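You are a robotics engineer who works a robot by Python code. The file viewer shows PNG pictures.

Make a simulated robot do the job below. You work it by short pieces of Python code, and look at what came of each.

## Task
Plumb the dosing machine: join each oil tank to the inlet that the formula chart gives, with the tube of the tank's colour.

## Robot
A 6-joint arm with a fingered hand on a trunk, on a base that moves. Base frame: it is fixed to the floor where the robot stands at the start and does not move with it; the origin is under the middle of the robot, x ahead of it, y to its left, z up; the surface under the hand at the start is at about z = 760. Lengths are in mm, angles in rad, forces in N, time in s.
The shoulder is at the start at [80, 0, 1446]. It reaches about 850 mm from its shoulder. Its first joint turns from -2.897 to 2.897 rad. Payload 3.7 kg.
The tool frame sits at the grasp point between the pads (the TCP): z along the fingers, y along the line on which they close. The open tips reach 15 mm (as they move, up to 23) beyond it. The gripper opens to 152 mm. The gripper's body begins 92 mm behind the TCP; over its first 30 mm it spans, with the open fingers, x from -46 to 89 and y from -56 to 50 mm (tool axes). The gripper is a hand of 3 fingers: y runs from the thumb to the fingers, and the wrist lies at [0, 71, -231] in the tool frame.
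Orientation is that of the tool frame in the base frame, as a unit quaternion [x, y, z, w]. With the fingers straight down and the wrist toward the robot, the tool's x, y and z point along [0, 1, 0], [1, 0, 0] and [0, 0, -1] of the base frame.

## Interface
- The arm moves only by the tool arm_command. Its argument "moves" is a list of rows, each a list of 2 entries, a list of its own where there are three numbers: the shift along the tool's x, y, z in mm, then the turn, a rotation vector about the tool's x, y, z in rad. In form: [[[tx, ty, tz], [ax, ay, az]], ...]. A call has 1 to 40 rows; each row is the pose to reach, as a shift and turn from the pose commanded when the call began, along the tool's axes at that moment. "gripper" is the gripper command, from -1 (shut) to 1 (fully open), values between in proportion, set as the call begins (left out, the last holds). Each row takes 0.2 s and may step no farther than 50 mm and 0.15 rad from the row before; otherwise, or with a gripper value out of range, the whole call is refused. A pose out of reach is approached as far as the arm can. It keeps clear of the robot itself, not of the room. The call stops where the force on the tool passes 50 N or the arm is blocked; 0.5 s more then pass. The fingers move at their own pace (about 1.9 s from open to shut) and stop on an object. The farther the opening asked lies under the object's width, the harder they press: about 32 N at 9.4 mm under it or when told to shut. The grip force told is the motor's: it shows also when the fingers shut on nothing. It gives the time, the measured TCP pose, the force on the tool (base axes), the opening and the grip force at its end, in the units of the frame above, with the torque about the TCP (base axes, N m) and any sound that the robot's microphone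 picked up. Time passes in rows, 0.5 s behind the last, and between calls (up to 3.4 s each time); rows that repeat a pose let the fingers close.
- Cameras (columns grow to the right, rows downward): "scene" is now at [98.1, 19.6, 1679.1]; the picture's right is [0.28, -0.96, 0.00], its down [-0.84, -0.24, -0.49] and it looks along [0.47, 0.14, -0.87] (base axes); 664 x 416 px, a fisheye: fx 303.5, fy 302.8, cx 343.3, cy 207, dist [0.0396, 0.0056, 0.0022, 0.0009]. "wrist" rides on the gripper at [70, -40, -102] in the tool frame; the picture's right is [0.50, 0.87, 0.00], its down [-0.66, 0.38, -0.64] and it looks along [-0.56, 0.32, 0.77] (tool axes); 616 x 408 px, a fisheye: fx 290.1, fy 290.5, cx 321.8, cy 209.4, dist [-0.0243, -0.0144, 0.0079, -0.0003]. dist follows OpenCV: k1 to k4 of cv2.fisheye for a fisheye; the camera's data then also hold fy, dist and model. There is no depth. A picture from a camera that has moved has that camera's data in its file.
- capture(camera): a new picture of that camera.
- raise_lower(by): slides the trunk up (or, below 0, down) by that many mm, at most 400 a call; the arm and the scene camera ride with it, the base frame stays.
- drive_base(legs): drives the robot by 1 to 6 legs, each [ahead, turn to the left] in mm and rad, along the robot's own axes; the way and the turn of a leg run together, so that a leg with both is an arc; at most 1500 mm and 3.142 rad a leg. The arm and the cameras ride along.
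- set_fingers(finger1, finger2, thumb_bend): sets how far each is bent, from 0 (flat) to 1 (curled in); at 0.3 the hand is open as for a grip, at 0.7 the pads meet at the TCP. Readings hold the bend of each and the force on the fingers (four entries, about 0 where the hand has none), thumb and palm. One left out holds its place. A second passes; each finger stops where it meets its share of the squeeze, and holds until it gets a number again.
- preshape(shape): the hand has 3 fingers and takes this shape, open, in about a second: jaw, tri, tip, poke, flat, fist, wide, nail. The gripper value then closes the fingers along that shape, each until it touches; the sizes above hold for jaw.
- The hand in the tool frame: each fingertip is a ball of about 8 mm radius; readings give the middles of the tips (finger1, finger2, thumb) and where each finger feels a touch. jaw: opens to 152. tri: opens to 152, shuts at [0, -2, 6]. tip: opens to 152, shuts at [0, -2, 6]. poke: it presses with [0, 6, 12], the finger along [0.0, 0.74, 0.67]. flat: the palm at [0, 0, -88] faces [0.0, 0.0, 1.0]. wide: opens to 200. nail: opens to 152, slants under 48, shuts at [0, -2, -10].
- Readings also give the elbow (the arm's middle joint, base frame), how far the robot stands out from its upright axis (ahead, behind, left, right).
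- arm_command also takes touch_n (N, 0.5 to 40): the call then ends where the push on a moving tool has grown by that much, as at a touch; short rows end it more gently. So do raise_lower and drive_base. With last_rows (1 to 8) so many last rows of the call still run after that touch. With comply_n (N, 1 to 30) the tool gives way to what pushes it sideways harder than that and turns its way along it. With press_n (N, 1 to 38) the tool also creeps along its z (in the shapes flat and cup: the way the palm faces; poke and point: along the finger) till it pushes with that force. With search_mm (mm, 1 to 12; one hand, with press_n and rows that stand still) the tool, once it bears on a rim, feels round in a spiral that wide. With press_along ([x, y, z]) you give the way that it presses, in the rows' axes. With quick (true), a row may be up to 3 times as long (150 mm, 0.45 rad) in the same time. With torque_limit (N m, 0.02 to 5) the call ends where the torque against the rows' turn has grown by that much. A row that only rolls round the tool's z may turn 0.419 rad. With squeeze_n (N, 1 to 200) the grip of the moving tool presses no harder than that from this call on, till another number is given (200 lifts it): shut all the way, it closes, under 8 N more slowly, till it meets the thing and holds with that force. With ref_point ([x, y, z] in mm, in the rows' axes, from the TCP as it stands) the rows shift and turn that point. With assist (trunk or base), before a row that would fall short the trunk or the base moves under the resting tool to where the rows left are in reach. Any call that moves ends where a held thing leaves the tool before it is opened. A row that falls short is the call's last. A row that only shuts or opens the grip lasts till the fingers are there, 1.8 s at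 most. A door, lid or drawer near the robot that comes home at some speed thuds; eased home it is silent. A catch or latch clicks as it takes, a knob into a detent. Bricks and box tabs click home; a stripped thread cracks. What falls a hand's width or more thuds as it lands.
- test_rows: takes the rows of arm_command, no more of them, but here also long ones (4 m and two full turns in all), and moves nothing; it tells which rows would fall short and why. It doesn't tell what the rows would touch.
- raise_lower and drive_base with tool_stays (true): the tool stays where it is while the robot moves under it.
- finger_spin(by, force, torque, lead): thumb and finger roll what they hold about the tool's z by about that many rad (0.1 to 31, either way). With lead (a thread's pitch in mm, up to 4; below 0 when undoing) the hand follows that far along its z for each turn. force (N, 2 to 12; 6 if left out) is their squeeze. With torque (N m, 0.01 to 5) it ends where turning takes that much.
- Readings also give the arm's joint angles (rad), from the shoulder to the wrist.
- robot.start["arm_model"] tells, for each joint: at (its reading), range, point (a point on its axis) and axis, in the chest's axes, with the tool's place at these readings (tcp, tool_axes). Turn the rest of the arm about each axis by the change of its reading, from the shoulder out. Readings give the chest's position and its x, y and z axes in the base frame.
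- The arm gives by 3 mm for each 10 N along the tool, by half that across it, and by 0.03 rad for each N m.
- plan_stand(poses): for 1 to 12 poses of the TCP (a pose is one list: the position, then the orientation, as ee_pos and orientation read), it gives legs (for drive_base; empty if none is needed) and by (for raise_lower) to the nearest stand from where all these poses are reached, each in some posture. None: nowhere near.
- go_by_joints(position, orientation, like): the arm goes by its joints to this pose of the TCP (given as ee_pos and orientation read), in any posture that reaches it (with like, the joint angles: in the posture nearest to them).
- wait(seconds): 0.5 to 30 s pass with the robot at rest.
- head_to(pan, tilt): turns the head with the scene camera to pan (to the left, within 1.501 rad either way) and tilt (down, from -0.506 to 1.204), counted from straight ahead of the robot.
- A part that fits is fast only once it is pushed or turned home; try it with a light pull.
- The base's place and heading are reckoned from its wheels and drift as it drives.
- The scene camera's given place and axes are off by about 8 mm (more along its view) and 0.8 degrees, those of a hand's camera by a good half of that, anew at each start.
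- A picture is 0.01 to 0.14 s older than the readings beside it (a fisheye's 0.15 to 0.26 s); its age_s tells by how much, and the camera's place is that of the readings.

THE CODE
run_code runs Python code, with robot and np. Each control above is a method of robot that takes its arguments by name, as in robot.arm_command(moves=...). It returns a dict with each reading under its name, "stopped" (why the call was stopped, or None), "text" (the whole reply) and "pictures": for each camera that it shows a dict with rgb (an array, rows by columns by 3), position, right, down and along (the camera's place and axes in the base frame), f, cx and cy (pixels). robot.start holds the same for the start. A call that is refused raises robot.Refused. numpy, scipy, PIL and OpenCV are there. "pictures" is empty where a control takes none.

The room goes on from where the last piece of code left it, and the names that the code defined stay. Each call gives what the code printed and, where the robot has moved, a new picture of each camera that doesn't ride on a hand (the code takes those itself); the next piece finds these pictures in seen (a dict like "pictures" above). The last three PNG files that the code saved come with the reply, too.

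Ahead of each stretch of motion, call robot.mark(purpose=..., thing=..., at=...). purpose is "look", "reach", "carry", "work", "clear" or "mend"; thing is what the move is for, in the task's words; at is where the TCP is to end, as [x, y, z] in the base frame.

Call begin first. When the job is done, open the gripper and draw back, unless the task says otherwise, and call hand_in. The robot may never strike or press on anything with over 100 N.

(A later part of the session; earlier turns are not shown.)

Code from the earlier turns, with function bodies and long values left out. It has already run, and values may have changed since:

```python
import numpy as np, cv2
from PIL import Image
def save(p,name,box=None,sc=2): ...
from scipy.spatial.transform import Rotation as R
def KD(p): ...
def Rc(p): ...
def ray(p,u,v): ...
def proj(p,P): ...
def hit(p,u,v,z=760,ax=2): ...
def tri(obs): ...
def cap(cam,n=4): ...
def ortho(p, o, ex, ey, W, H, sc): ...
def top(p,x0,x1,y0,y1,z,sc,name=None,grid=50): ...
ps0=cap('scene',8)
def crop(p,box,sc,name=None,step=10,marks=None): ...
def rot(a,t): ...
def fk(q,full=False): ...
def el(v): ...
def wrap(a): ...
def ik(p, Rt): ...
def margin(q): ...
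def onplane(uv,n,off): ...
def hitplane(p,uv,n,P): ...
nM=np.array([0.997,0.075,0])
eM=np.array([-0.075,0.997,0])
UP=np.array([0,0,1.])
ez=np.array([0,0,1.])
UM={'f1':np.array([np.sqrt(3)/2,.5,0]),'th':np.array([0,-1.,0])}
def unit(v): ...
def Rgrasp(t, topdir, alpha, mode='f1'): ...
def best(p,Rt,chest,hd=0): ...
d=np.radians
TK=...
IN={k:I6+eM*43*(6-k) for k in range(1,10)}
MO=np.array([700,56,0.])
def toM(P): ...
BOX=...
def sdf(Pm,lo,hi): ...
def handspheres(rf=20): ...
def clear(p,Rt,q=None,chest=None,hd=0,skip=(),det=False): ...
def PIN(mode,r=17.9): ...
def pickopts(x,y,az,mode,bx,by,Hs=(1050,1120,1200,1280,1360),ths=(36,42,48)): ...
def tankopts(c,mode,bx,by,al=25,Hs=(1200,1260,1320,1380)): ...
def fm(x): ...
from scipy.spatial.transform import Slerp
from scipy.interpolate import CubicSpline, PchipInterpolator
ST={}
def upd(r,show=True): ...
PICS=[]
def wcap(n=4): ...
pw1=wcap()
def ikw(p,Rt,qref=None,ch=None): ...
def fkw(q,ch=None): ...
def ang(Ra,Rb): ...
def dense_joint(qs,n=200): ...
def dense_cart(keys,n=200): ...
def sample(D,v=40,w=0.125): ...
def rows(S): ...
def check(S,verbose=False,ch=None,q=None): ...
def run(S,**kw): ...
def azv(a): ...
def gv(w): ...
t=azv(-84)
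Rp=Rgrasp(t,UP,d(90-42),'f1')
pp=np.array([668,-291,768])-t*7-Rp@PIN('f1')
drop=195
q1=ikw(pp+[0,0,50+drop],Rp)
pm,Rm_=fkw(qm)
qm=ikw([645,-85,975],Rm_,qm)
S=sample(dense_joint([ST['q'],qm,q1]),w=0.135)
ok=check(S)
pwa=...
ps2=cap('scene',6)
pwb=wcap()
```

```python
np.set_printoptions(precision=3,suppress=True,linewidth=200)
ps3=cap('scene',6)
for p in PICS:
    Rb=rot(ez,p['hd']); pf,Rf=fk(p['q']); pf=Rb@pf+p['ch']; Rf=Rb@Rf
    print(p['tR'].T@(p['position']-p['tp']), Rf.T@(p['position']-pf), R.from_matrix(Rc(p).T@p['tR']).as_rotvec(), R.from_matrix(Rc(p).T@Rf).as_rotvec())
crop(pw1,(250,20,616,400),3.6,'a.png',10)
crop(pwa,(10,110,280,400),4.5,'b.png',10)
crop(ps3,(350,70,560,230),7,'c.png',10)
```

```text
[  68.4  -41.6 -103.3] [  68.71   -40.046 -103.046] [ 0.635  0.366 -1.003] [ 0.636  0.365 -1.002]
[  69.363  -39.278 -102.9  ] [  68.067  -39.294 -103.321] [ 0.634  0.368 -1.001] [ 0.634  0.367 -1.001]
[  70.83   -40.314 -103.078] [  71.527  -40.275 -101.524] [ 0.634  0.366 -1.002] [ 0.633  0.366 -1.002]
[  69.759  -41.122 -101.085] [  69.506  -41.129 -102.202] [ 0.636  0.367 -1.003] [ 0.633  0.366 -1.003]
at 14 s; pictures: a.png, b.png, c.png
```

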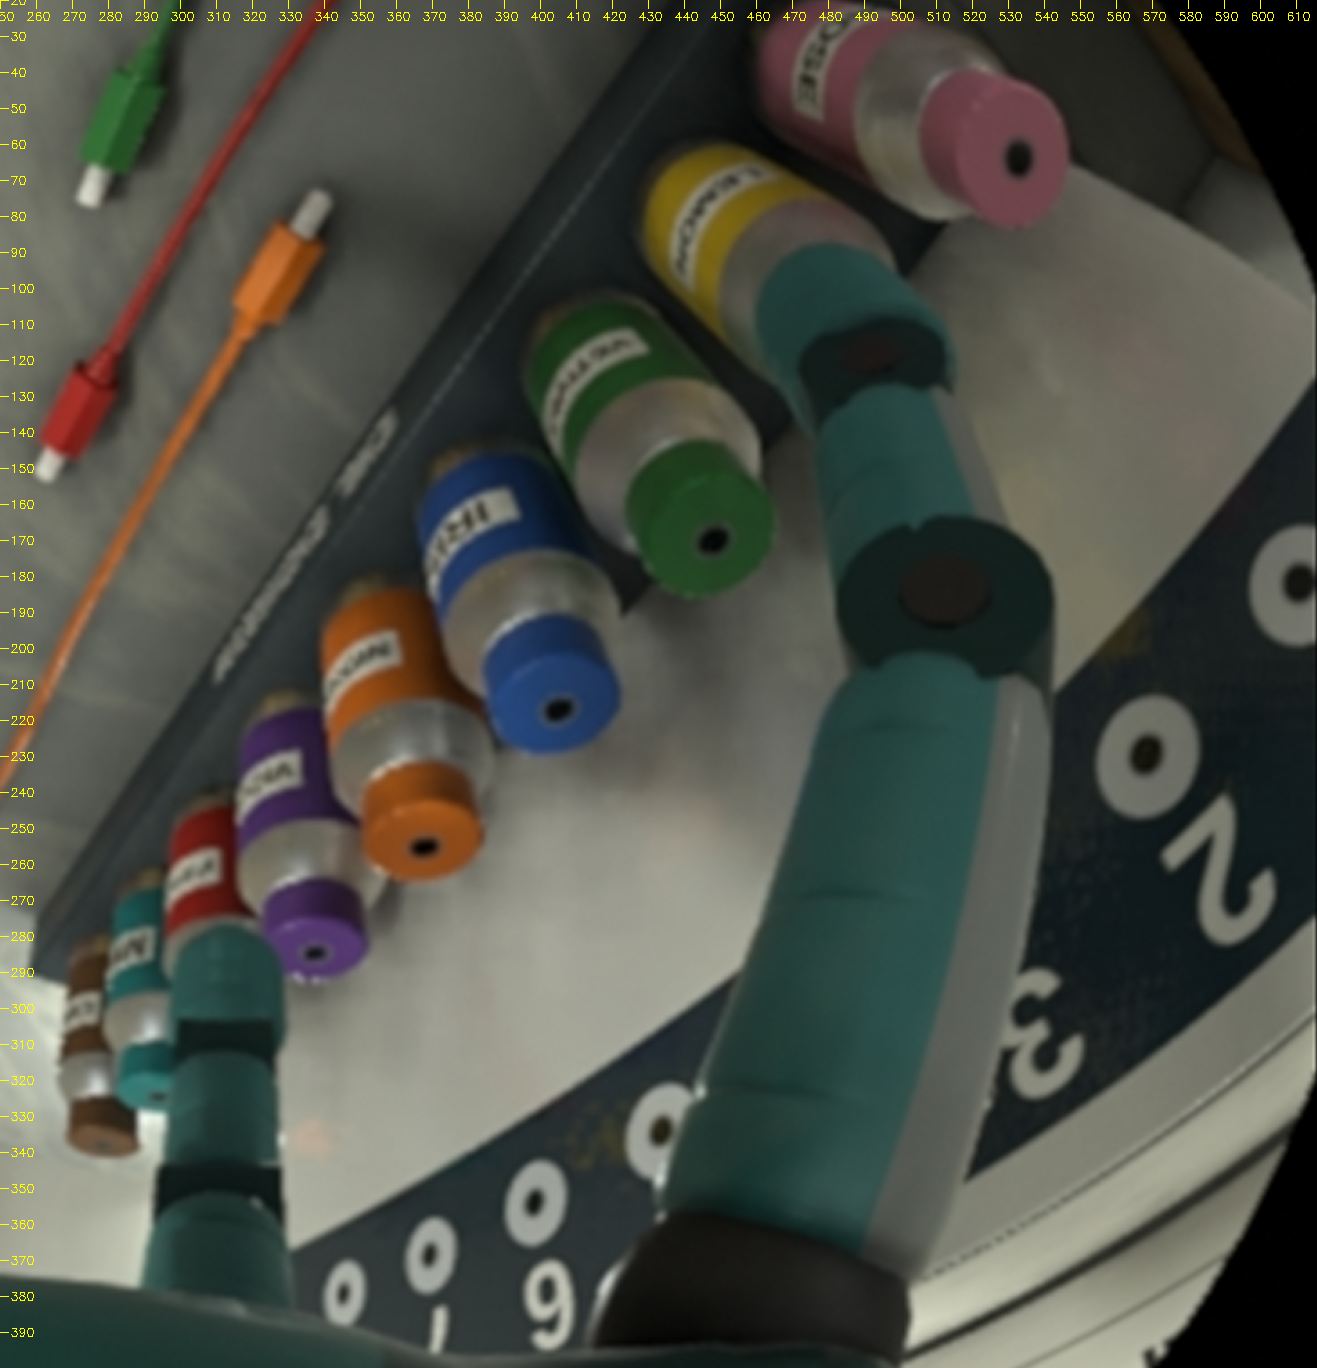

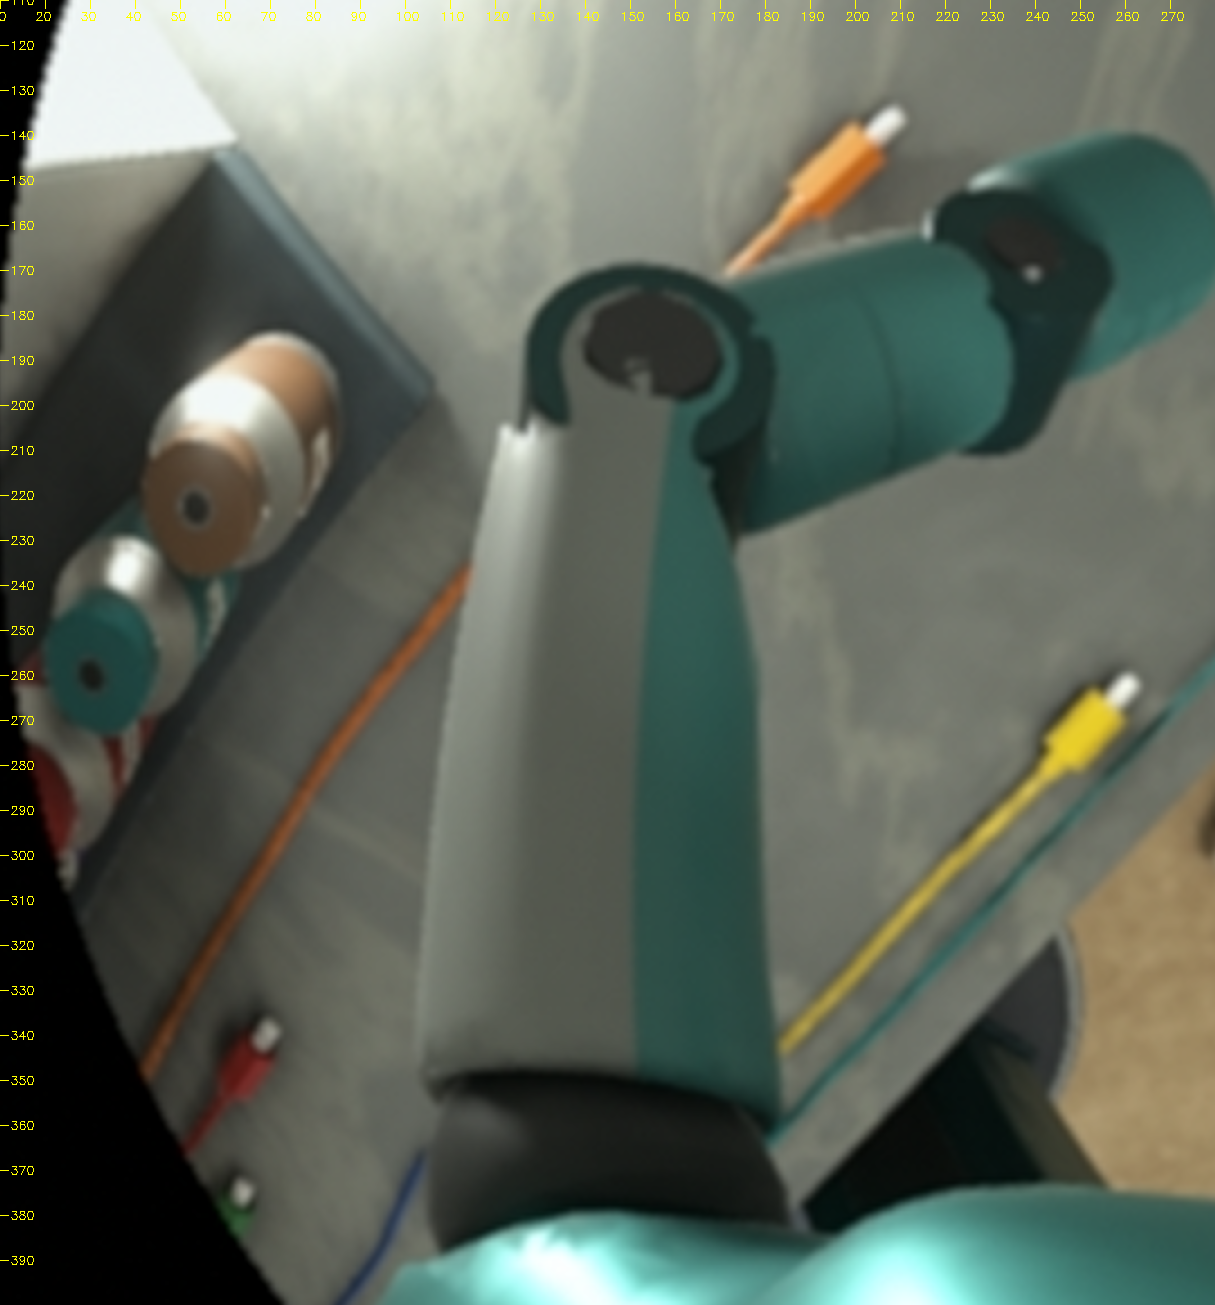

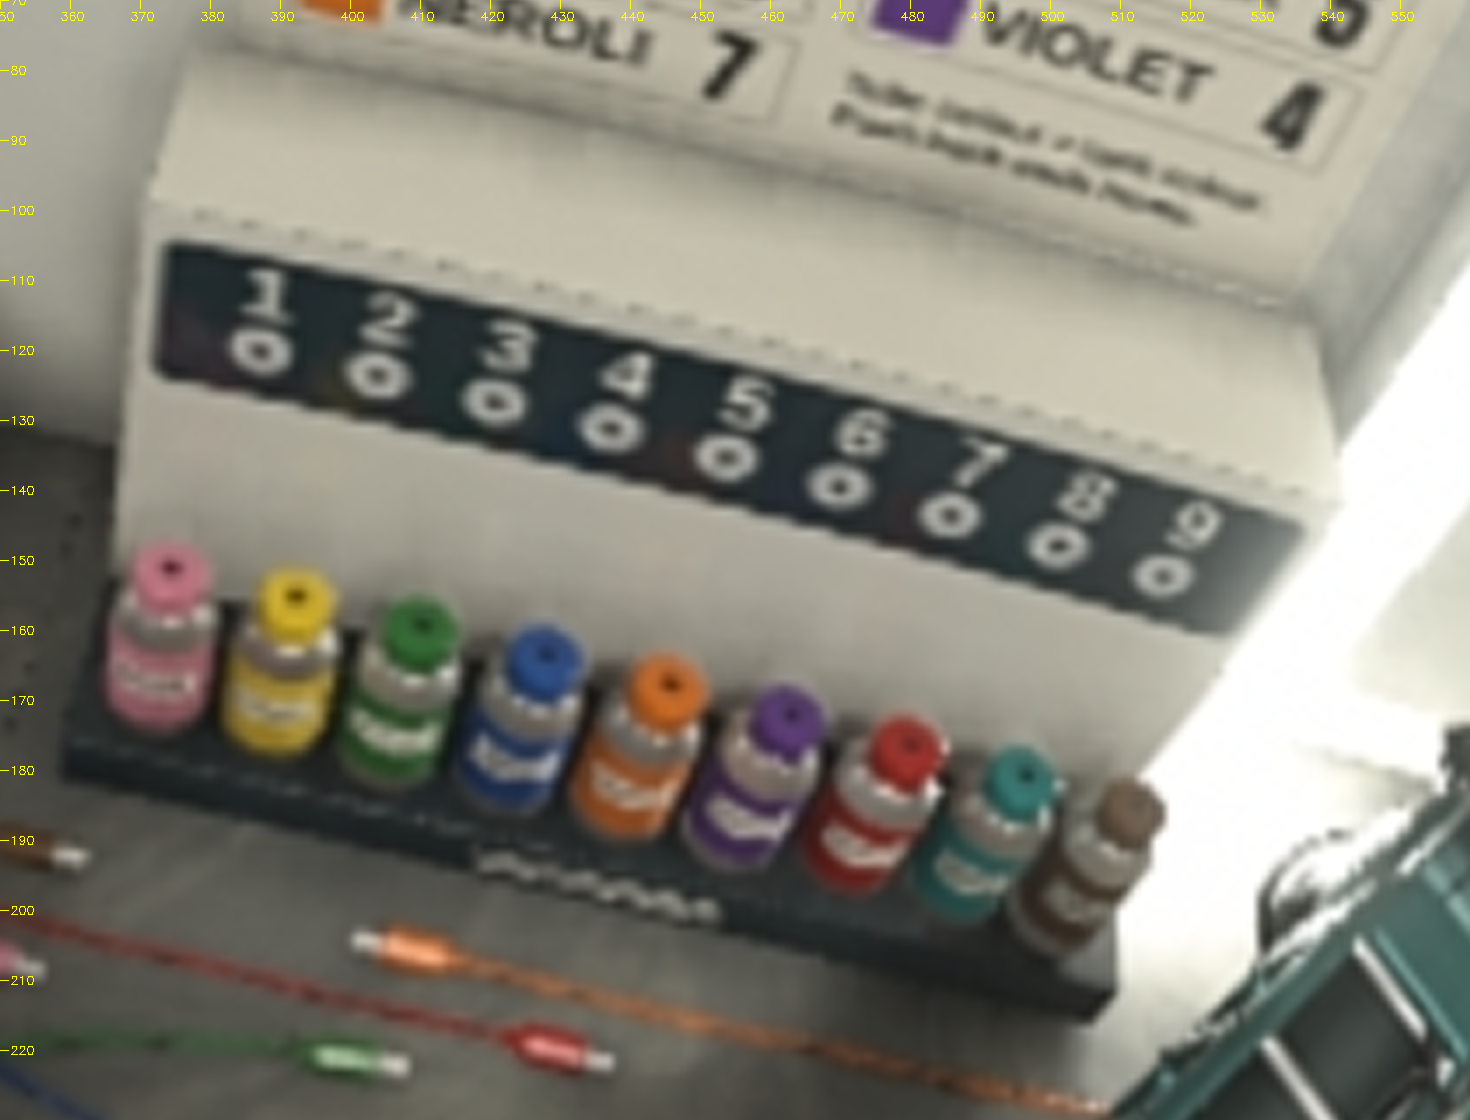

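```python
from scipy.optimize import least_squares
CN=np.array([69.7,-40.3,-102.3]); RN=R.from_rotvec([0.6343,0.3663,-1.002]).as_matrix().T   # camera axes in tool frame
def pose_est(p):
    Rb=rot(ez,p['hd']); pf,Rf=fk(p['q']); pf=Rb@pf+p['ch']; Rf=Rb@Rf
    Rcam=Rc(p)@RN.T
    Rt=R.from_matrix([p['tR'],Rcam,Rf]).mean(weights=[1,1,.5]).as_matrix()
    return (p['tp']+(p['position']-Rt@CN)+0.6*pf)/2.6,Rt
def mkcam(p,pos,Rm):
    c=dict(p); c['position']=pos; c['right'],c['down'],c['along']=Rm.T; return c
def wcam(p,X=None,dp=None):
    X=CAL if X is None else X
    t,Rt=pose_est(p)
    if dp is not None: t=t+dp[:3]; Rt=R.from_rotvec(dp[3:]).as_matrix()@Rt
    return mkcam(p,t+Rt@(CN+X[:3]),Rt@RN@R.from_rotvec(X[3:6]).as_matrix())
def tcam(p,X=None):
    X=CAL if X is None else X
    return mkcam(p,CN+X[:3],RN@R.from_rotvec(X[3:6]).as_matrix())
def scam(p,X=None):
    X=SCAL if X is None else X
    Rm=Rc(p); return mkcam(p,p['position']+Rm@X[:3],Rm@R.from_rotvec(X[3:6]).as_matrix())
def dark(p,uv,r=5):
    g=p['rgb'].astype(float).max(2); u,v=uv
    for it in range(4):
        x0,y0=int(round(u)),int(round(v)); ys,xs=np.mgrid[max(0,y0-r-1):min(g.shape[0],y0+r+2),max(0,x0-r-1):min(g.shape[1],x0+r+2)]
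        m=np.hypot(xs-u,ys-v)<=r; G=g[ys,xs]; lo=G[m].min(); hi=np.percentile(G[m],80)
        w=np.clip((lo+0.6*(hi-lo))-G,0,None)*m; u=(w*xs).sum()/w.sum(); v=(w*ys).sum()/w.sum()
    return (u,v)
COL='pink yellow green blue orange violet red mint brown'.split()
def mach(M):
    n=np.array([np.cos(M[2]),np.sin(M[2]),0]); e=np.array([-n[1],n[0],0]); o=np.array([M[0],M[1],0]); D={}
    for i,c in enumerate(COL): D[c]=o+e*M[3]*(4-i)+ez*M[4]
    for k in range(1,10): D[k]=o+n*M[7]+e*(M[5]*(5-k)+M[8])+ez*M[6]
    return D
OBS=[]  # (pic, kind, oldstand, {name:uv})
w0=PICS[0]
def dk(p,D,r): return {k:dark(p,uv,r) for k,uv in D.items()}
OBS.append((w0,'w',1,{**dk(w0,{'blue':(595.5,121.8),'orange':(566,163.3),6:(589.2,269.7),7:(555.5,299.4)},5),'brown':(432.5,297.5),'viR':(299.5,48.3),'blR':(322.2,118.3),'reR':(430.7,67),'orL':(502.8,4.5),'yeR':(199,225.3),'miR':(178.3,262.3)}))
OBS.append((pw1,'w',0,{**dk(pw1,{'pink':(533,63.9),'green':(448.2,169.8),'blue':(405.3,216.9),'orange':(368,255),2:(568.3,229.4)},6),**dk(pw1,{'violet':(337.5,284.5),1:(610.8,181.7),5:(398.5,353.7),6:(369.2,368.3),7:(345.3,379.2)},4),'mint':(294,324.5),'brown':(278.5,338),'grR':(275,74),'reR':(262.5,150.3),'orL':(338.3,76.8),'viR':(160.3,142),'blR':(187,192.3)}))
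OBS.append((pwa,'w',0,{**dk(pwa,{'brown':(53.4,222.8),'mint':(30.3,260)},5),'orR':(208.3,136.8),'yeR':(260.5,262.2),'reR':(69.5,338.5),'grR':(64,374.5)}))
OBS.append((pwb,'w',0,{'orR':(276.8,138.8),'yeR':(343.5,334.3),'miR':(411.7,268.3)}))
OBS.append((ps3,'s',0,{**dict(zip(COL,[(374.4,151.1),(392.3,155.1),(410.3,159.3),(428.1,163.3),(446,167.7),(463.3,172.3),(480.2,176.6),(496.6,180.9),(512.3,185.3)])),**dict(zip(range(1,10),[(387.2,120.1),(403.9,123.5),(420.5,127.3),(437.2,131.1),(453.7,135.2),(469.8,139.4),(485.5,143.6),(501.1,147.9),(516.1,152.2)])),'orL':(401.6,204.3),'reR':(436.3,221.7),'grR':(407.2,222.1)}))
OBS.append((ps0,'s',1,{**dict(zip(COL,[(326.9,159.9),(340.6,162.4),(354.4,164.8),(368.8,167.2),(383.1,169.5),(397.2,171.9)])),**dict(zip(range(1,7),[(334.7,135.5),(347.7,137.4),(360.9,139.4),(374.2,141.6),(387.4,143.7),(400.7,146.1)]))}))
FREE={'viR':(497,-15),'blR':(549,-65),'reR':(606,35),'orL':(628,141),'yeR':(478,-270),'miR':(463,-375),'grR':(573,115),'orR':(670,-310)}
EXTRA=[]
def ba(verbose=True):
    global CAL,SCAL,MP,HOLE,ZP,FP,nM,eM,MO
    fk_=list(FREE); n=len(OBS)
    x0=np.r_[np.zeros(12),700,56,.075,47.2,875,43,938,62,0,0,0,0,767,np.ravel([FREE[k] for k in fk_]),np.zeros(6*n)]
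    def f(x,det=False):
        D=mach(x[12:21]); 
        for i,k in enumerate(fk_): D[k]=np.r_[x[25+2*i:27+2*i],x[24]]
        dp=x[25+2*len(fk_):].reshape(n,6); res=[]
        for i,(p,kind,old,ob) in enumerate(OBS):
            P=np.array([D[k] for k in ob])
            if old: P=P@rot(ez,x[23]).T+[x[21],x[22],0]
            if kind=='w': c=wcam(p,x[:6],dp[i])
            else:
                c=scam(p,x[6:12]); c=mkcam(c,c['position']+dp[i,:3],R.from_rotvec(dp[i,3:]).as_matrix()@Rc(c))
            e=proj(c,P)-np.array(list(ob.values())); sg=np.array([0.7 if k in FREE else 0.3 for k in ob])[:,None]
            if det: print(i,kind,'rms',np.sqrt((e**2).mean()).round(2),'max',np.abs(e).max().round(2),dp[i,:3].round(1))
            res.append((e/sg).ravel()); res.append(dp[i]/([.5]*3+[.0008]*3))
        res+=[x[:6]/([3.5]*3+[.006]*3),x[6:12]/([7]*3+[.012]*3),x[21:24]/[5,5,.01],[x[20]/2]]
        for g in EXTRA: res.append(g(x))
        return np.concatenate(res)
    s=least_squares(f,x0,loss='soft_l1',f_scale=2,x_scale='jac'); x=s.x
    sd=np.sqrt(np.diag(np.linalg.inv(s.jac.T@s.jac)))
    if verbose: f(x,True)
    CAL=x[:6]; SCAL=x[6:12]; MP=x[12:21]; HOLE=mach(MP); ZP=x[24]; FP={k:np.r_[x[25+2*i:27+2*i],ZP] for i,k in enumerate(fk_)}
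    nM=np.array([np.cos(MP[2]),np.sin(MP[2]),0]); eM=np.array([-nM[1],nM[0],0]); MO=np.array([MP[0],MP[1],0])
    print('CAL',CAL,sd[:6]); print('SCAL',SCAL); print('M',MP,sd[12:21]); print('old',x[21:24],'ZP',ZP,sd[24])
ba(); print(FP)
print(proj(tcam(pwb),ST['tips']), proj(tcam(w0),w0['tips']))
crop(pwb,(190,90,420,290),5,'a.png',10,proj(tcam(pwb),ST['tips']))
```

```text
0 w rms 2.15 max 7.6 [ 0.4 -0.1  1.2]
1 w rms 2.95 max 12.43 [-0.3  0.3 -0.2]
2 w rms 0.45 max 0.82 [-0.2 -0.5 -0.1]
3 w rms 0.28 max 0.48 [ 0.1  0.2 -0.4]
4 s rms 0.83 max 1.68 [ 0.4 -0.   0.6]
5 s rms 0.85 max 1.65 [-0.4  0.  -0.7]
CAL [ 5.044  5.401 -2.294  0.     0.001 -0.01 ] [1.916 1.57  3.563 0.002 0.003 0.006]
SCAL [-4.636 88.833 22.873  0.102  0.006 -0.023]
M [716.406  64.699   0.089  48.572 870.183  42.849 951.88   28.659   2.156] [1.167 1.782 0.006 0.257 3.783 0.254 3.706 0.679 0.33 ]
old [ 2.492  5.478 -0.009] ZP 764.6419209760987 3.896135543932766
{'viR': array([500.707, -12.306, 764.642]), 'blR': array([554.172, -62.256, 764.642]), 'reR': array([610.889,  41.146, 764.642]), 'orL': array([630.068, 148.006, 764.642]), 'yeR': array([ 485.849, -270.658,  764.642]), 'miR': array([ 472.211, -378.742,  764.642]), 'grR': array([580.945, 118.679, 764.642]), 'orR': array([ 681.651, -314.777,  764.642])}
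[[351.671 170.881]
 [307.105 225.136]
 [261.589 170.186]] [[471.667 118.711]
 [310.535 291.551]
 [149.44  119.462]]
at 14 s; pictures: a.png
```

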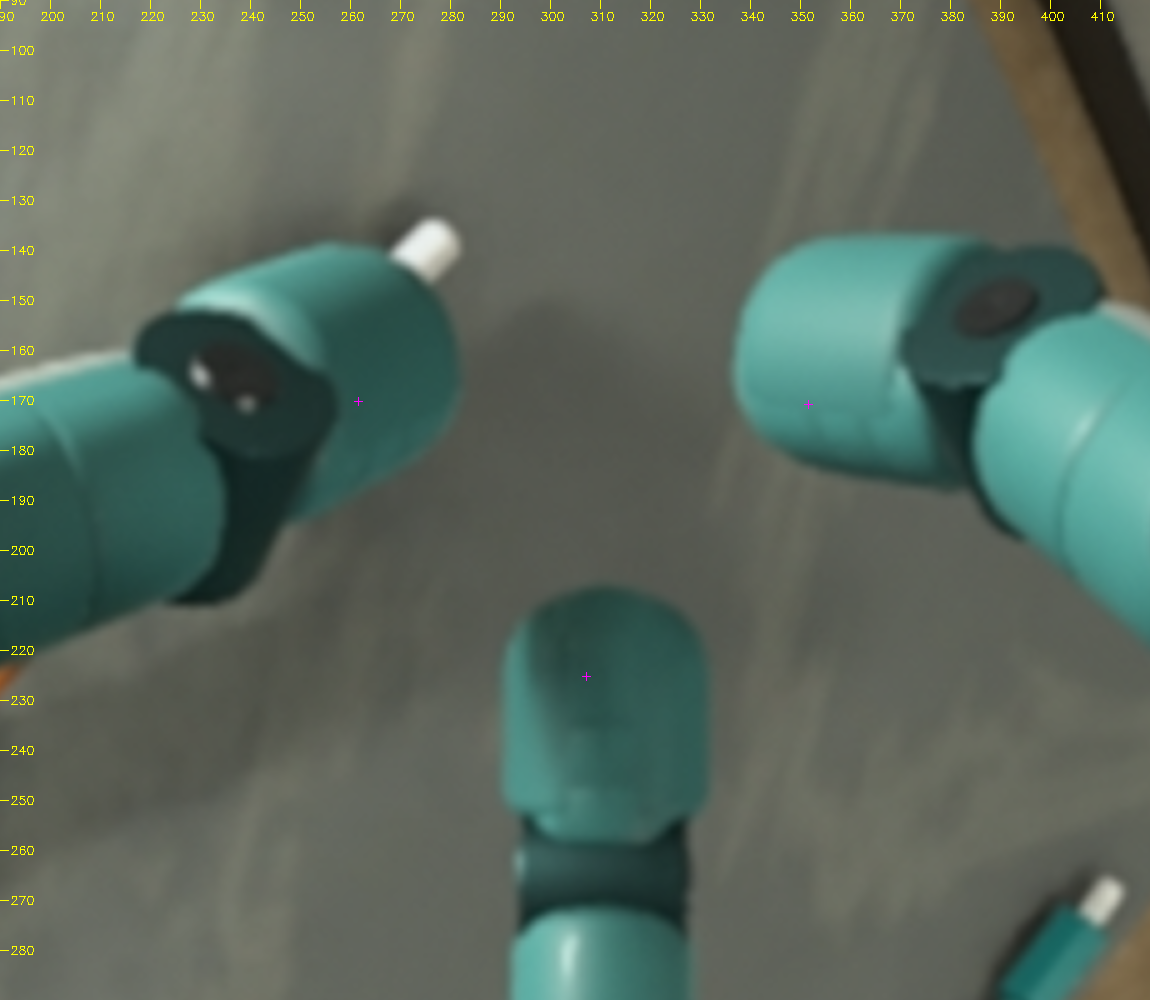

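```python
ob=OBS[1][3]; ob[8]=ob[7]; ob[7]=ob[6]; ob[6]=ob.pop(5)
ba(); print(FP)
print(proj(tcam(pwb),ST['tips']), proj(tcam(w0),w0['tips']))
crop(pwb,(190,90,420,290),5,'a.png',10,proj(tcam(pwb),ST['tips']))
```

```text
0 w rms 0.18 max 0.5 [-0.   0.  -0.4]
1 w rms 0.13 max 0.44 [ 0.  -0.   0.3]
2 w rms 0.32 max 0.76 [ 0.1 -0.1 -0. ]
3 w rms 0.1 max 0.2 [-0.2  0.1  0.1]
4 s rms 0.13 max 0.35 [-0.   0.  -0.1]
5 s rms 0.12 max 0.29 [ 0.  -0.1  0.1]
CAL [ 1.3    5.548 -0.079 -0.006  0.001 -0.001] [1.552 1.301 3.052 0.002 0.003 0.004]
SCAL [ 4.036 -0.222  3.662  0.009 -0.001 -0.003]
M [716.483  60.948   0.084  48.105 871.482  44.171 934.417  60.199   0.075] [0.983 1.45  0.004 0.21  3.242 0.205 3.199 0.509 0.219]
old [-0.049  0.985 -0.005] ZP 765.7048385825094 3.3647547485947054
{'viR': array([504.267, -13.07 , 765.705]), 'blR': array([556.478, -62.925, 765.705]), 'reR': array([613.075,  38.201, 765.705]), 'orL': array([632.744, 143.753, 765.705]), 'yeR': array([ 487.5  , -267.554,  765.705]), 'miR': array([ 473.382, -373.465,  765.705]), 'grR': array([583.725, 115.239, 765.705]), 'orR': array([ 679.531, -312.633,  765.705])}
[[355.958 165.459]
 [310.124 221.887]
 [263.229 165.422]] [[477.815 111.662]
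 [313.504 290.045]
 [147.476 114.507]]
at 14 s; pictures: a.png
```

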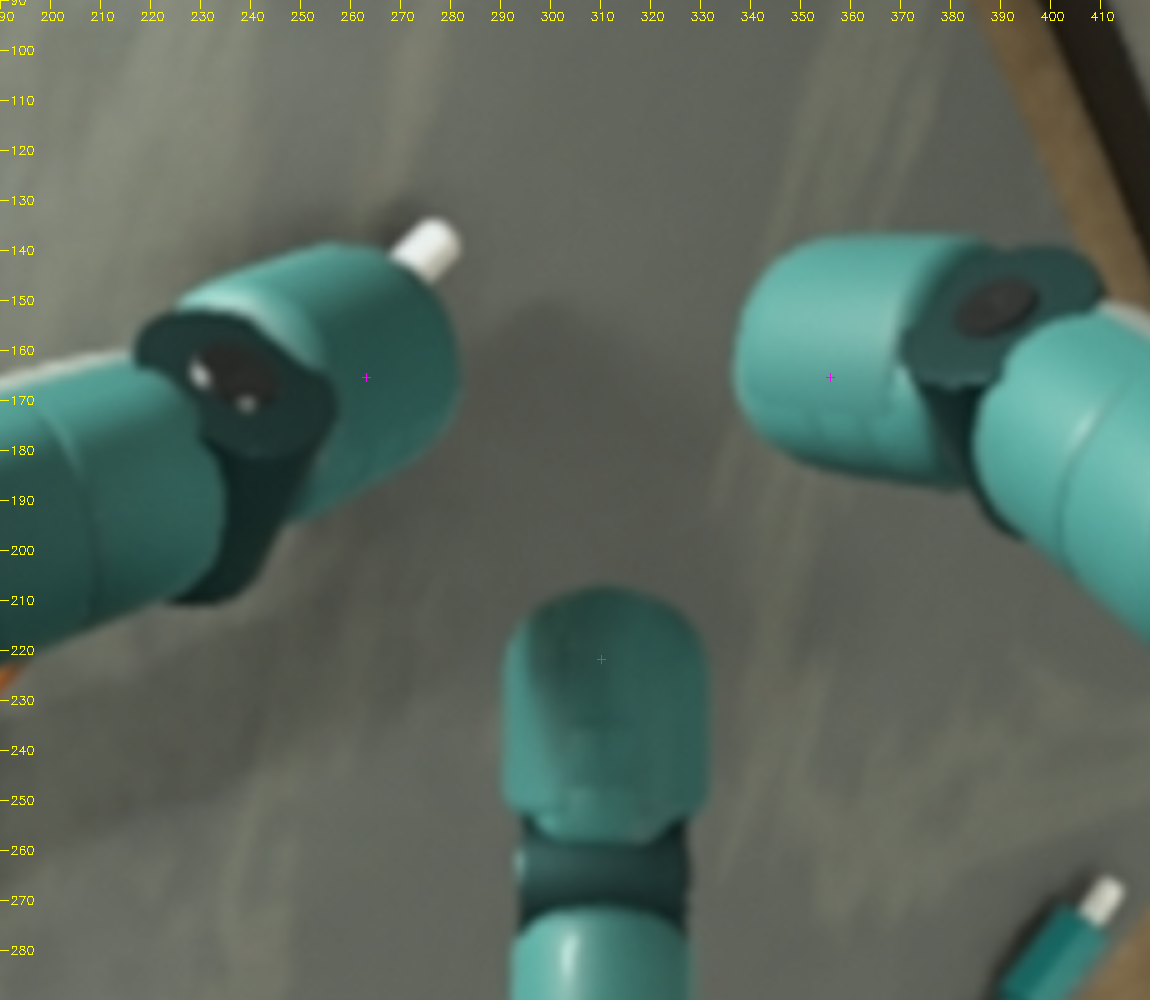

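```python
def plugview(c,tip,az,sc=12,z=None,L=(-58,12),W=18):
    z=ZP if z is None else z
    t=azv(az); l=np.array([-t[1],t[0],0]); o=np.r_[tip[:2],z]+t*L[0]+l*W
    im=ortho(c,o,t,-l,L[1]-L[0],2*W,sc).copy()
    for s in range(int(np.ceil(L[0]/5)*5),L[1],5):
        x=int((s-L[0])*sc); cv2.line(im,(x,0),(x,10),(255,255,0),1); cv2.putText(im,str(s),(x-10,24),0,0.4,(255,255,0),1)
    for s in range(-15,16,5):
        y=int((W-s)*sc); cv2.line(im,(0,y),(10,y),(255,255,0),1); cv2.putText(im,str(s),(12,y+4),0,0.4,(255,255,0),1)
    cv2.line(im,(0,W*sc),(im.shape[1],W*sc),(255,0,255),1)
    return im
A=[plugview(wcam(pw1),FP['orL'],94),plugview(wcam(pw1),FP['grR'],-81),plugview(wcam(pw1),FP['reR'],-86)]
B=[plugview(wcam(pwa),FP['orR'],-84),plugview(wcam(pwb),FP['orR'],-84),plugview(wcam(pwa),FP['yeR'],-86)]
Image.fromarray(np.hstack([np.vstack(A),np.vstack(B)])).save('a.png')
```

```text
at 14 s; pictures: a.png
```

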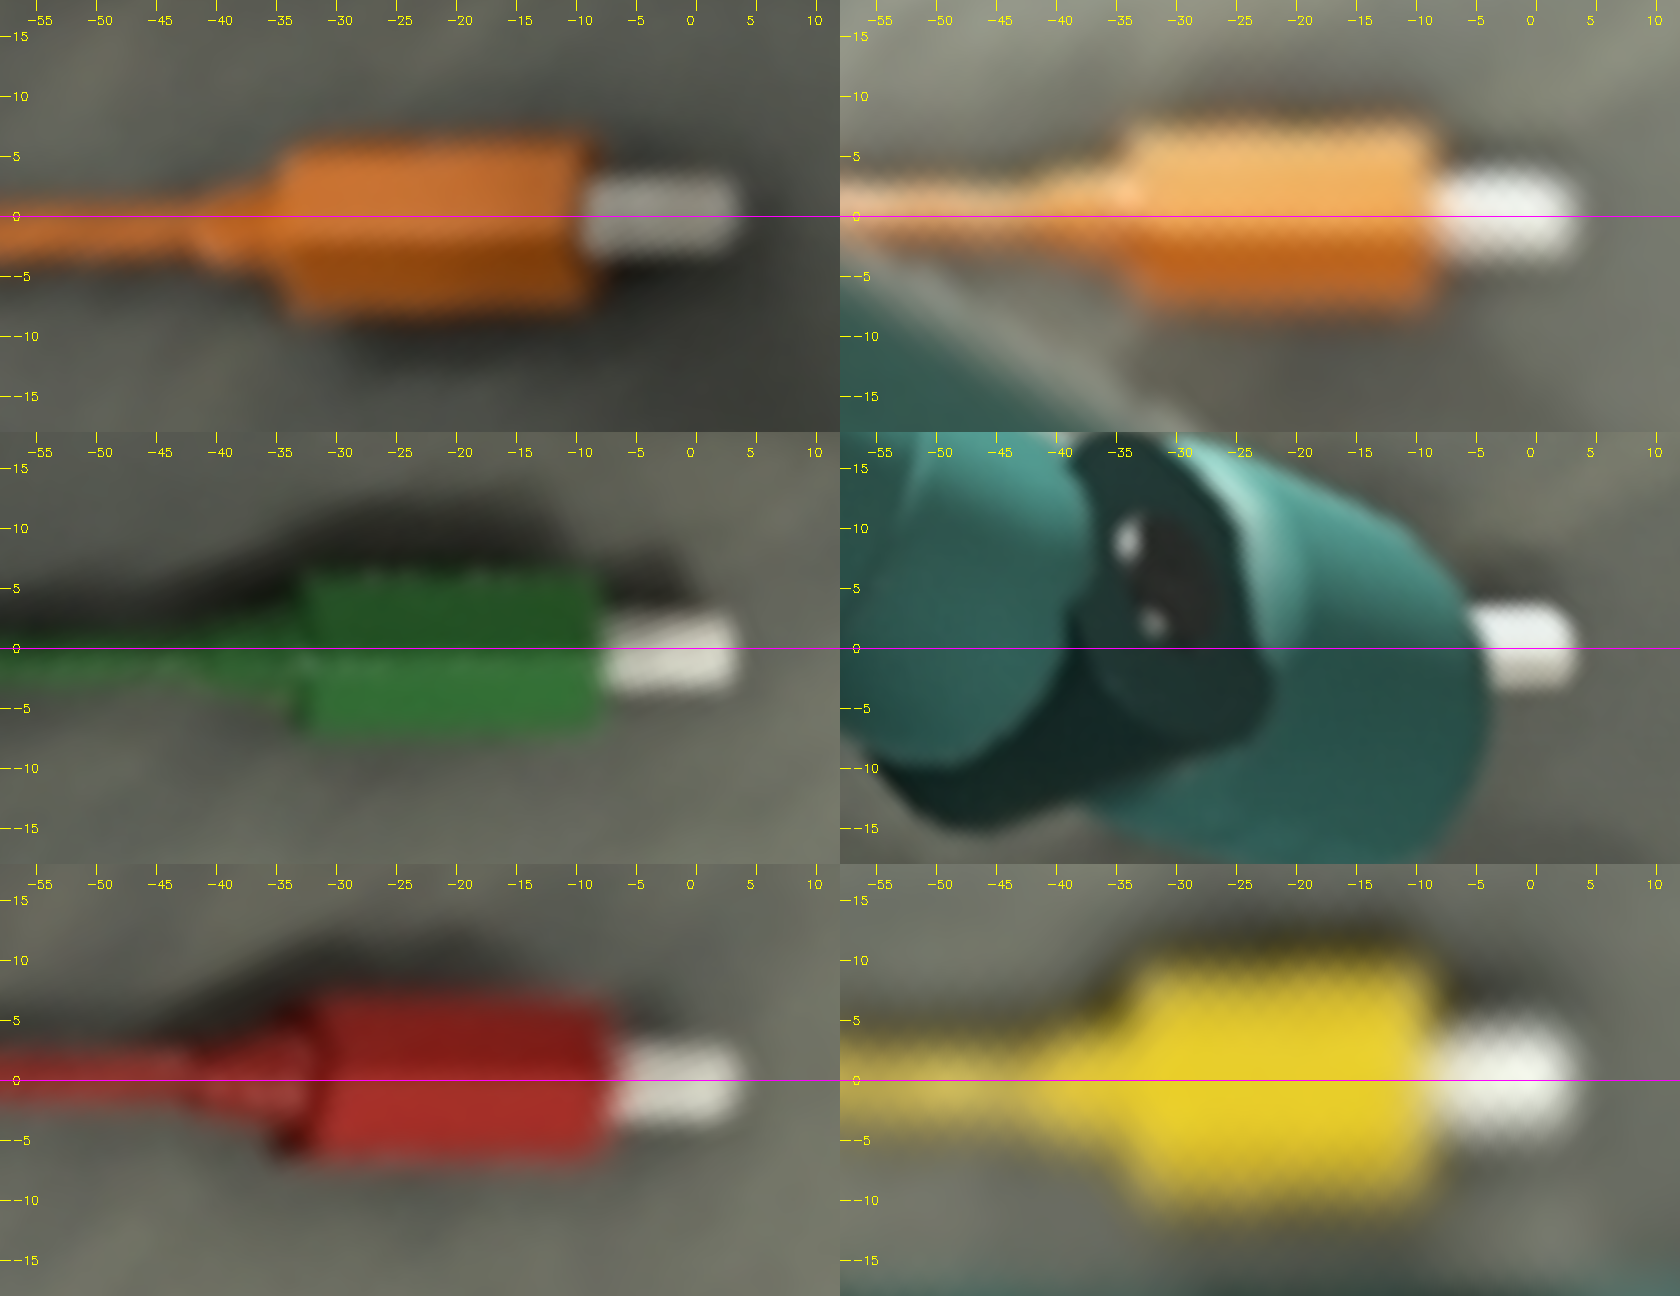

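```python
def setM():
    global TK,IN
    TK={c:HOLE[c] for c in COL}; IN={k:HOLE[k] for k in range(1,10)}
setM()
BOX.update({'table':([-306,-480,600],[200,1500,760]),'body':([60,-224,760],[200,224,995]),'plate':([-27,-226,760],[200,226,784]),'tanks':([-19,-211,760],[19,211,855]),'caps':([-13,-205,760],[13,205,872]),'wood':([-30,307,760],[200,740,830])})
def PIN(mode,r=17.3): return -0.5*r*UM[mode]+6.5*ez
def pickpose(tip,az,th=42,mode='f1',back=27.5,zc=768.5):
    t=azv(az); Rt=Rgrasp(t,UP,d(90-th),mode); c=np.r_[tip[:2],zc]-t*back
    return c-Rt@PIN(mode),Rt
def line(keys,v=40,w=0.125): return sample(dense_cart([(ST['p'],ST['R'])]+list(keys)),v,w)
def hand_view(p,name,marks=None,box=(200,70,420,270),sc=5): 
    return crop(p,box,sc,name,10,marks)
pp,Rp=pickpose(FP['orR']+[0.3,0,0],-84); print(pp,clear(pp,Rp,det=True))
robot.mark(purpose='reach',thing='orange tube, right plug',at=pp.round().tolist())
S=line([(pp+[0,0,22],Rp),(pp+[0,0,7],Rp)],v=18); check(S); run(S)
pc=wcap(); c=wcam(pc); print(pose_est(pc)[0]-pp, R.from_matrix(pose_est(pc)[1]@Rp.T).as_rotvec())
print(ST['tips']@ST['R'].T+ST['p'])
hand_view(pc,'a.png',proj(c,[FP['orR'],FP['orR']-azv(-84)*27.5]))
```

```text
[ 677.174 -287.351  779.118] {'table': (np.float64(16.5), 5), 'body': (np.float64(73.8), 40), 'plate': (np.float64(47.3), 23), 'tanks': (np.float64(25.5), 36), 'caps': (np.float64(33.0), 36), 'wood': (np.float64(503.0), 43), 'wall': (np.float64(150.6), 39)}
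rows 4 margin 0.6 clear 23.5 dq 0.11 q end [ 0.669  0.822  0.     0.638  0.212 -0.817  1.592]
t 15.4 stop: None p [677.7, -289.3, 784.8] F [0.4, 0.2, 0.4] w 30.2 gf 0.0 bend [0.62, 0.62, 0.62] ff [0.0, 0.0, 0.0, 0.0, 0.0, 0.1]
    {"joints allow a turn about the tool's z of": [0.698, -0.175]}
[ 0.54  -0.961  5.695] [0.001 0.002 0.002]
[[ 679.235 -311.683  794.981]
 [ 657.755 -287.34   771.741]
 [ 697.648 -282.447  772.39 ]]
at 15 s; pictures: scene, a.png
```

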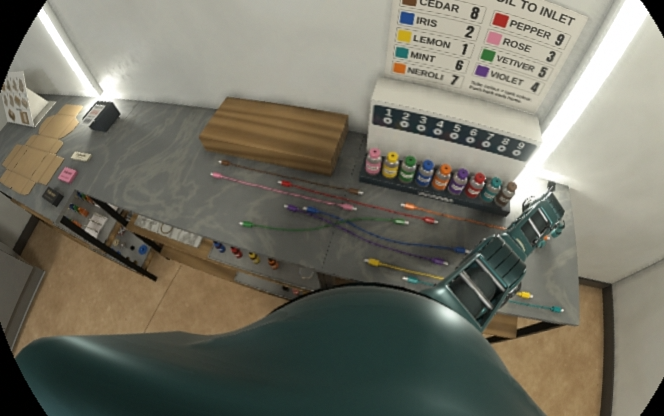

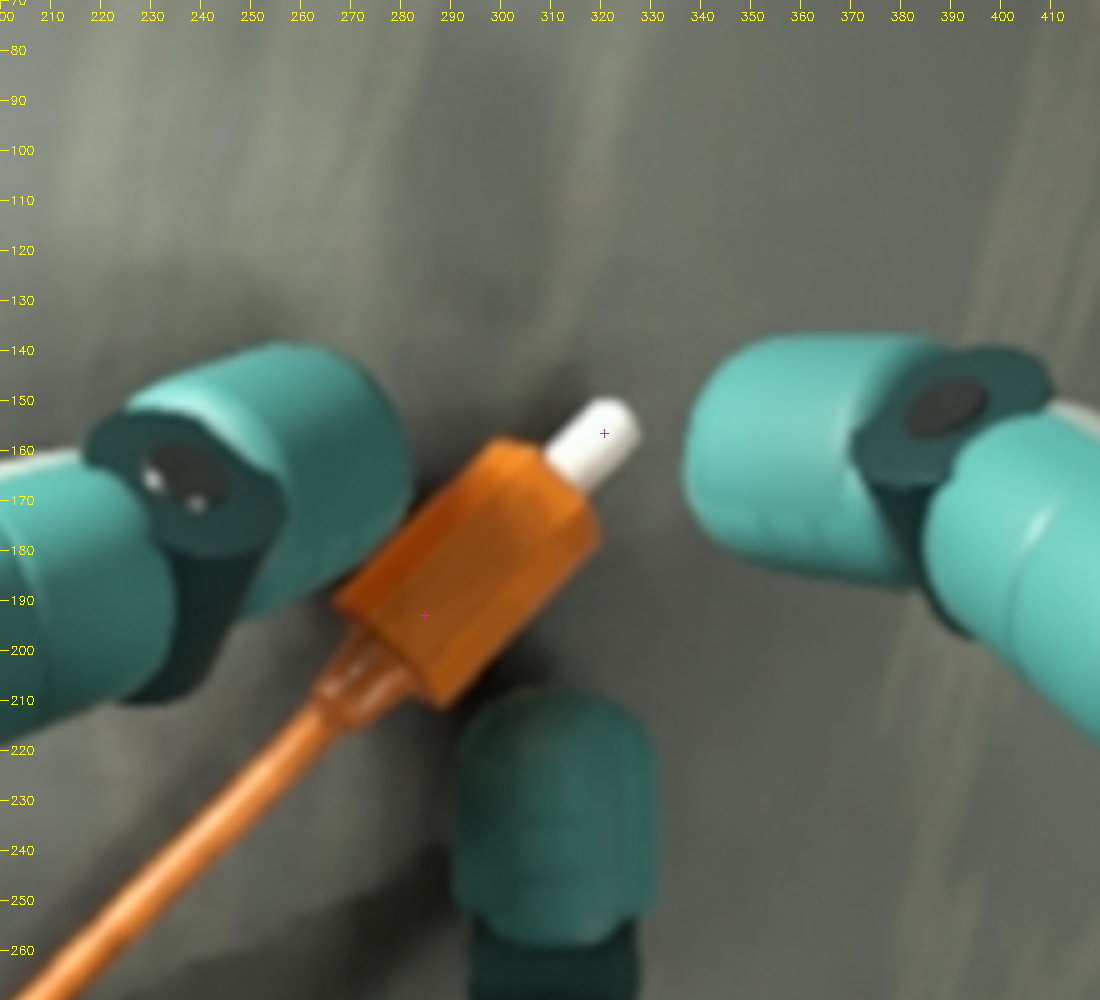

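```python
def rel(dws,**kw):
    return upd(robot.arm_command(moves=[[(ST['R'].T@np.array(x,float)).round(2).tolist(),[0,0,0]] for x in dws],**kw))
r=rel([[-0.2,0.3,-k] for k in(1.5,3,4,5,6,7,8)],touch_n=3); print(r['text'])
print(ST['tips']@ST['R'].T+ST['p'])
```

```text
t 17.0 stop: stopped in row 6: the force on the tool changed by as much as was asked; the commanded pose now lies on the row's line, as far along as the tool got p [677.9, -285.7, 782.9] F [0.5, -0.2, 1.9] w 27.6 gf 0.0 bend [0.62, 0.62, 0.63] ff [0.0, 0.0, 0.0, 0.0, 1.6, 0.1]
    {'touch': [None, None, [-5.6, -24.6, 16.4]], "joints allow a turn about the tool's z of": [0.698, -0.175], 'stopped in row 6': "the force on the tool changed by as much as was asked; the commanded pose now lies on the row's line, as far along as the tool got"}
clock: 17.0
ee_pos: [677.9, -285.7, 782.9]
orientation: [0.833, -0.423, 0.194, 0.299]
wrist_force: [0.5, -0.2, 1.9]
torque: [-0.02, -0.03, -0.02]
width: 27.6
gripper_force: 0.0
shape: jaw
bend: [0.62, 0.62, 0.63]
finger forces: [0.0, 0.0, 0.0, 0.0, 1.6, 0.1]
fingertips: [[19.9, 12.5, 7.4], [-20.0, 11.1, 7.0], [0.6, -22.3, 7.5]]
touch: [-, -, [-5.6, -24.6, 16.4]]
joint angles: [0.672, 0.831, 0.0, 0.606, 0.222, -0.798, 1.58]
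elbow: [394.0, -25.6, 1050.5]
joints allow a turn about the tool's z of: [0.698, -0.175]
trunk travel left (down, up): [-613.0, 227.0]
robot x, y, heading: [84.9, 129.8, 0.071]
stands out: [657.0, 268.0, 304.0, 491.0]
chest position: [86.4, 128.6, 1251.6]
chest axes: [[0.9977, 0.0673, 0.0002], [-0.0673, 0.9977, -0.0002], [-0.0002, 0.0002, 1.0]]
head pan, tilt: [0.281, 1.061]
stopped in row 6: the force on the tool changed by as much as was asked; the commanded pose now lies on the row's line, as far along as the tool got
[[ 679.439 -308.109  793.023]
 [ 657.944 -283.703  769.862]
 [ 697.072 -280.69   770.202]]
at 17 s; pictures: scene
```

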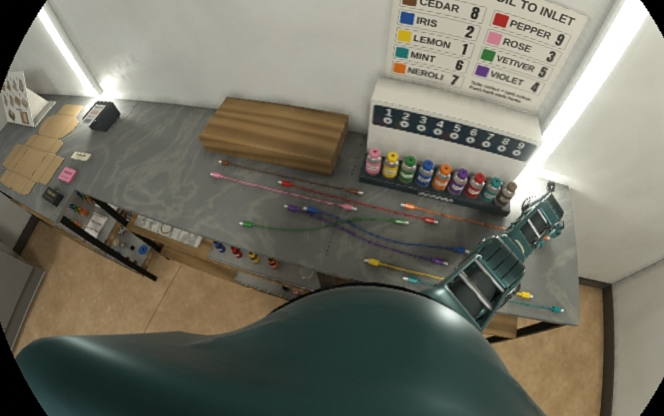

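```python
def fing(**kw):
    r=upd(robot.set_fingers(**kw)); print('   tips',ST['tips'].tolist()); return r
fing(finger2=0.70,thumb_bend=0.70)
pc=wcap(); hand_view(pc,'a.png',proj(tcam(pc),ST['tips']))
print(ST['tips']@ST['R'].T+ST['p'])
```

```text
t 18.2 stop: None p [675.9, -287.3, 784.2] F [-0.9, 0.7, 3.1] w 18.5 gf 6.5 bend [0.62, 0.68, 0.7] ff [0.0, 7.5, 0.0, 0.0, 6.1, 0.0]
    {'mean force': [-0.19, 0.12, 1.57], 'touch': [None, [-8.6, 0.2, 10.5], [-4.4, -11.4, 11.7]]}
   tips [[19.9, 12.5, 7.4], [-9.0, 4.5, 7.1], [0.2, -15.4, 11.2]]
[[ 677.435 -309.683  794.381]
 [ 667.611 -288.813  775.218]
 [ 689.452 -287.733  770.829]]
at 18 s; pictures: scene, a.png
```

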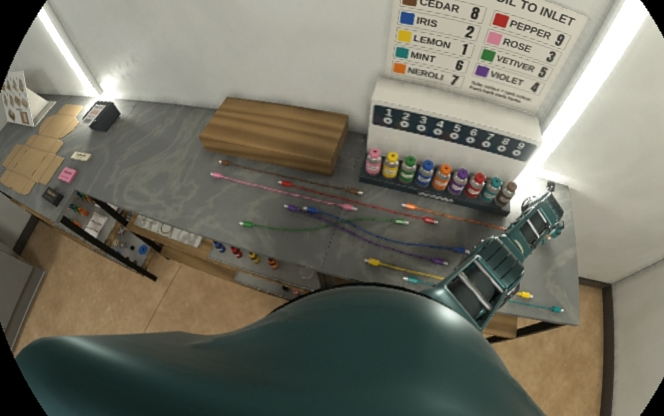

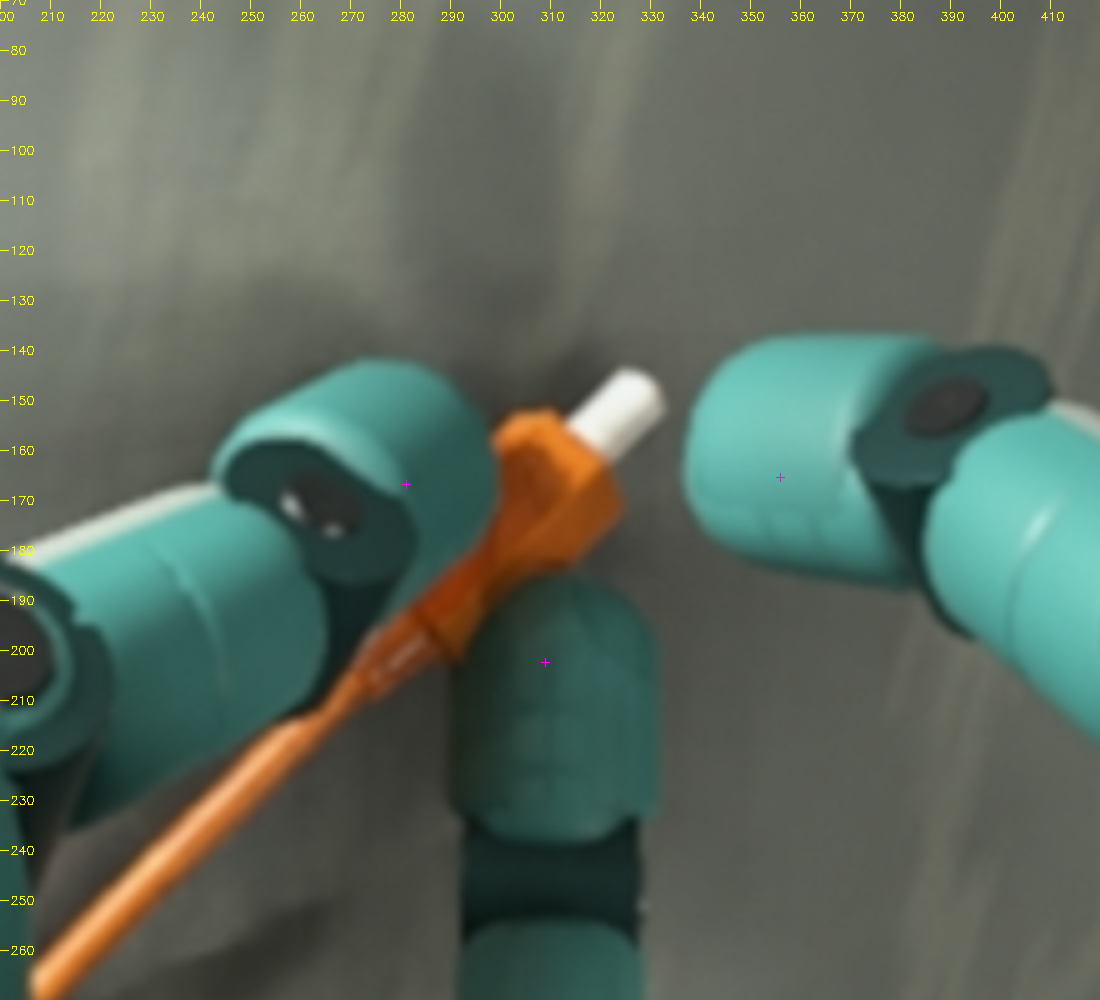

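```python
robot.mark(purpose='carry',thing='orange tube to the NEROLI tank',at=(TK['orange']+[0,0,20]).round().tolist())
rel([[0,0,k] for k in(5,13,22,28)]); print(ST['tips'])
pc=wcap(); im1=hand_view(pc,None,proj(tcam(pc),ST['tips']),box=(230,110,390,250))
fing(finger1=0.70)
pc2=wcap(); im2=hand_view(pc2,None,proj(tcam(pc2),ST['tips']),box=(230,110,390,250))
Image.fromarray(np.hstack([im1,im2])).save('a.png')
```

```text
t 19.3 stop: None p [676.8, -287.4, 810.5] F [0.8, 0.8, 0.6] w 17.0 gf 4.0 bend [0.62, 0.68, 0.7] ff [0.0, 4.9, 0.0, 0.0, 4.2, 0.0]
    {'touch': [None, [-9.7, 0.1, 13.5], [-4.4, -8.3, 12.3]], "joints allow a turn about the tool's z of": [0.873, -0.524]}
[[ 19.9  12.5   7.4]
 [ -9.    4.5   7.1]
 [  0.  -12.   10. ]]
t 20.2 stop: None p [677.0, -287.5, 810.4] F [0.7, -0.1, 0.6] w 3.8 gf 4.8 bend [0.7, 0.68, 0.7] ff [0.0, 4.9, 0.0, 0.0, 4.1, 0.0]
    {'mean force': [0.05, 0.01, -0.12], 'touch': [None, [-10.3, -0.3, 14.1], [-4.0, -9.0, 11.9]]}
   tips [[8.0, 4.3, 6.1], [-9.0, 4.5, 7.1], [0.0, -12.0, 10.0]]
at 20 s; pictures: scene, a.png
```

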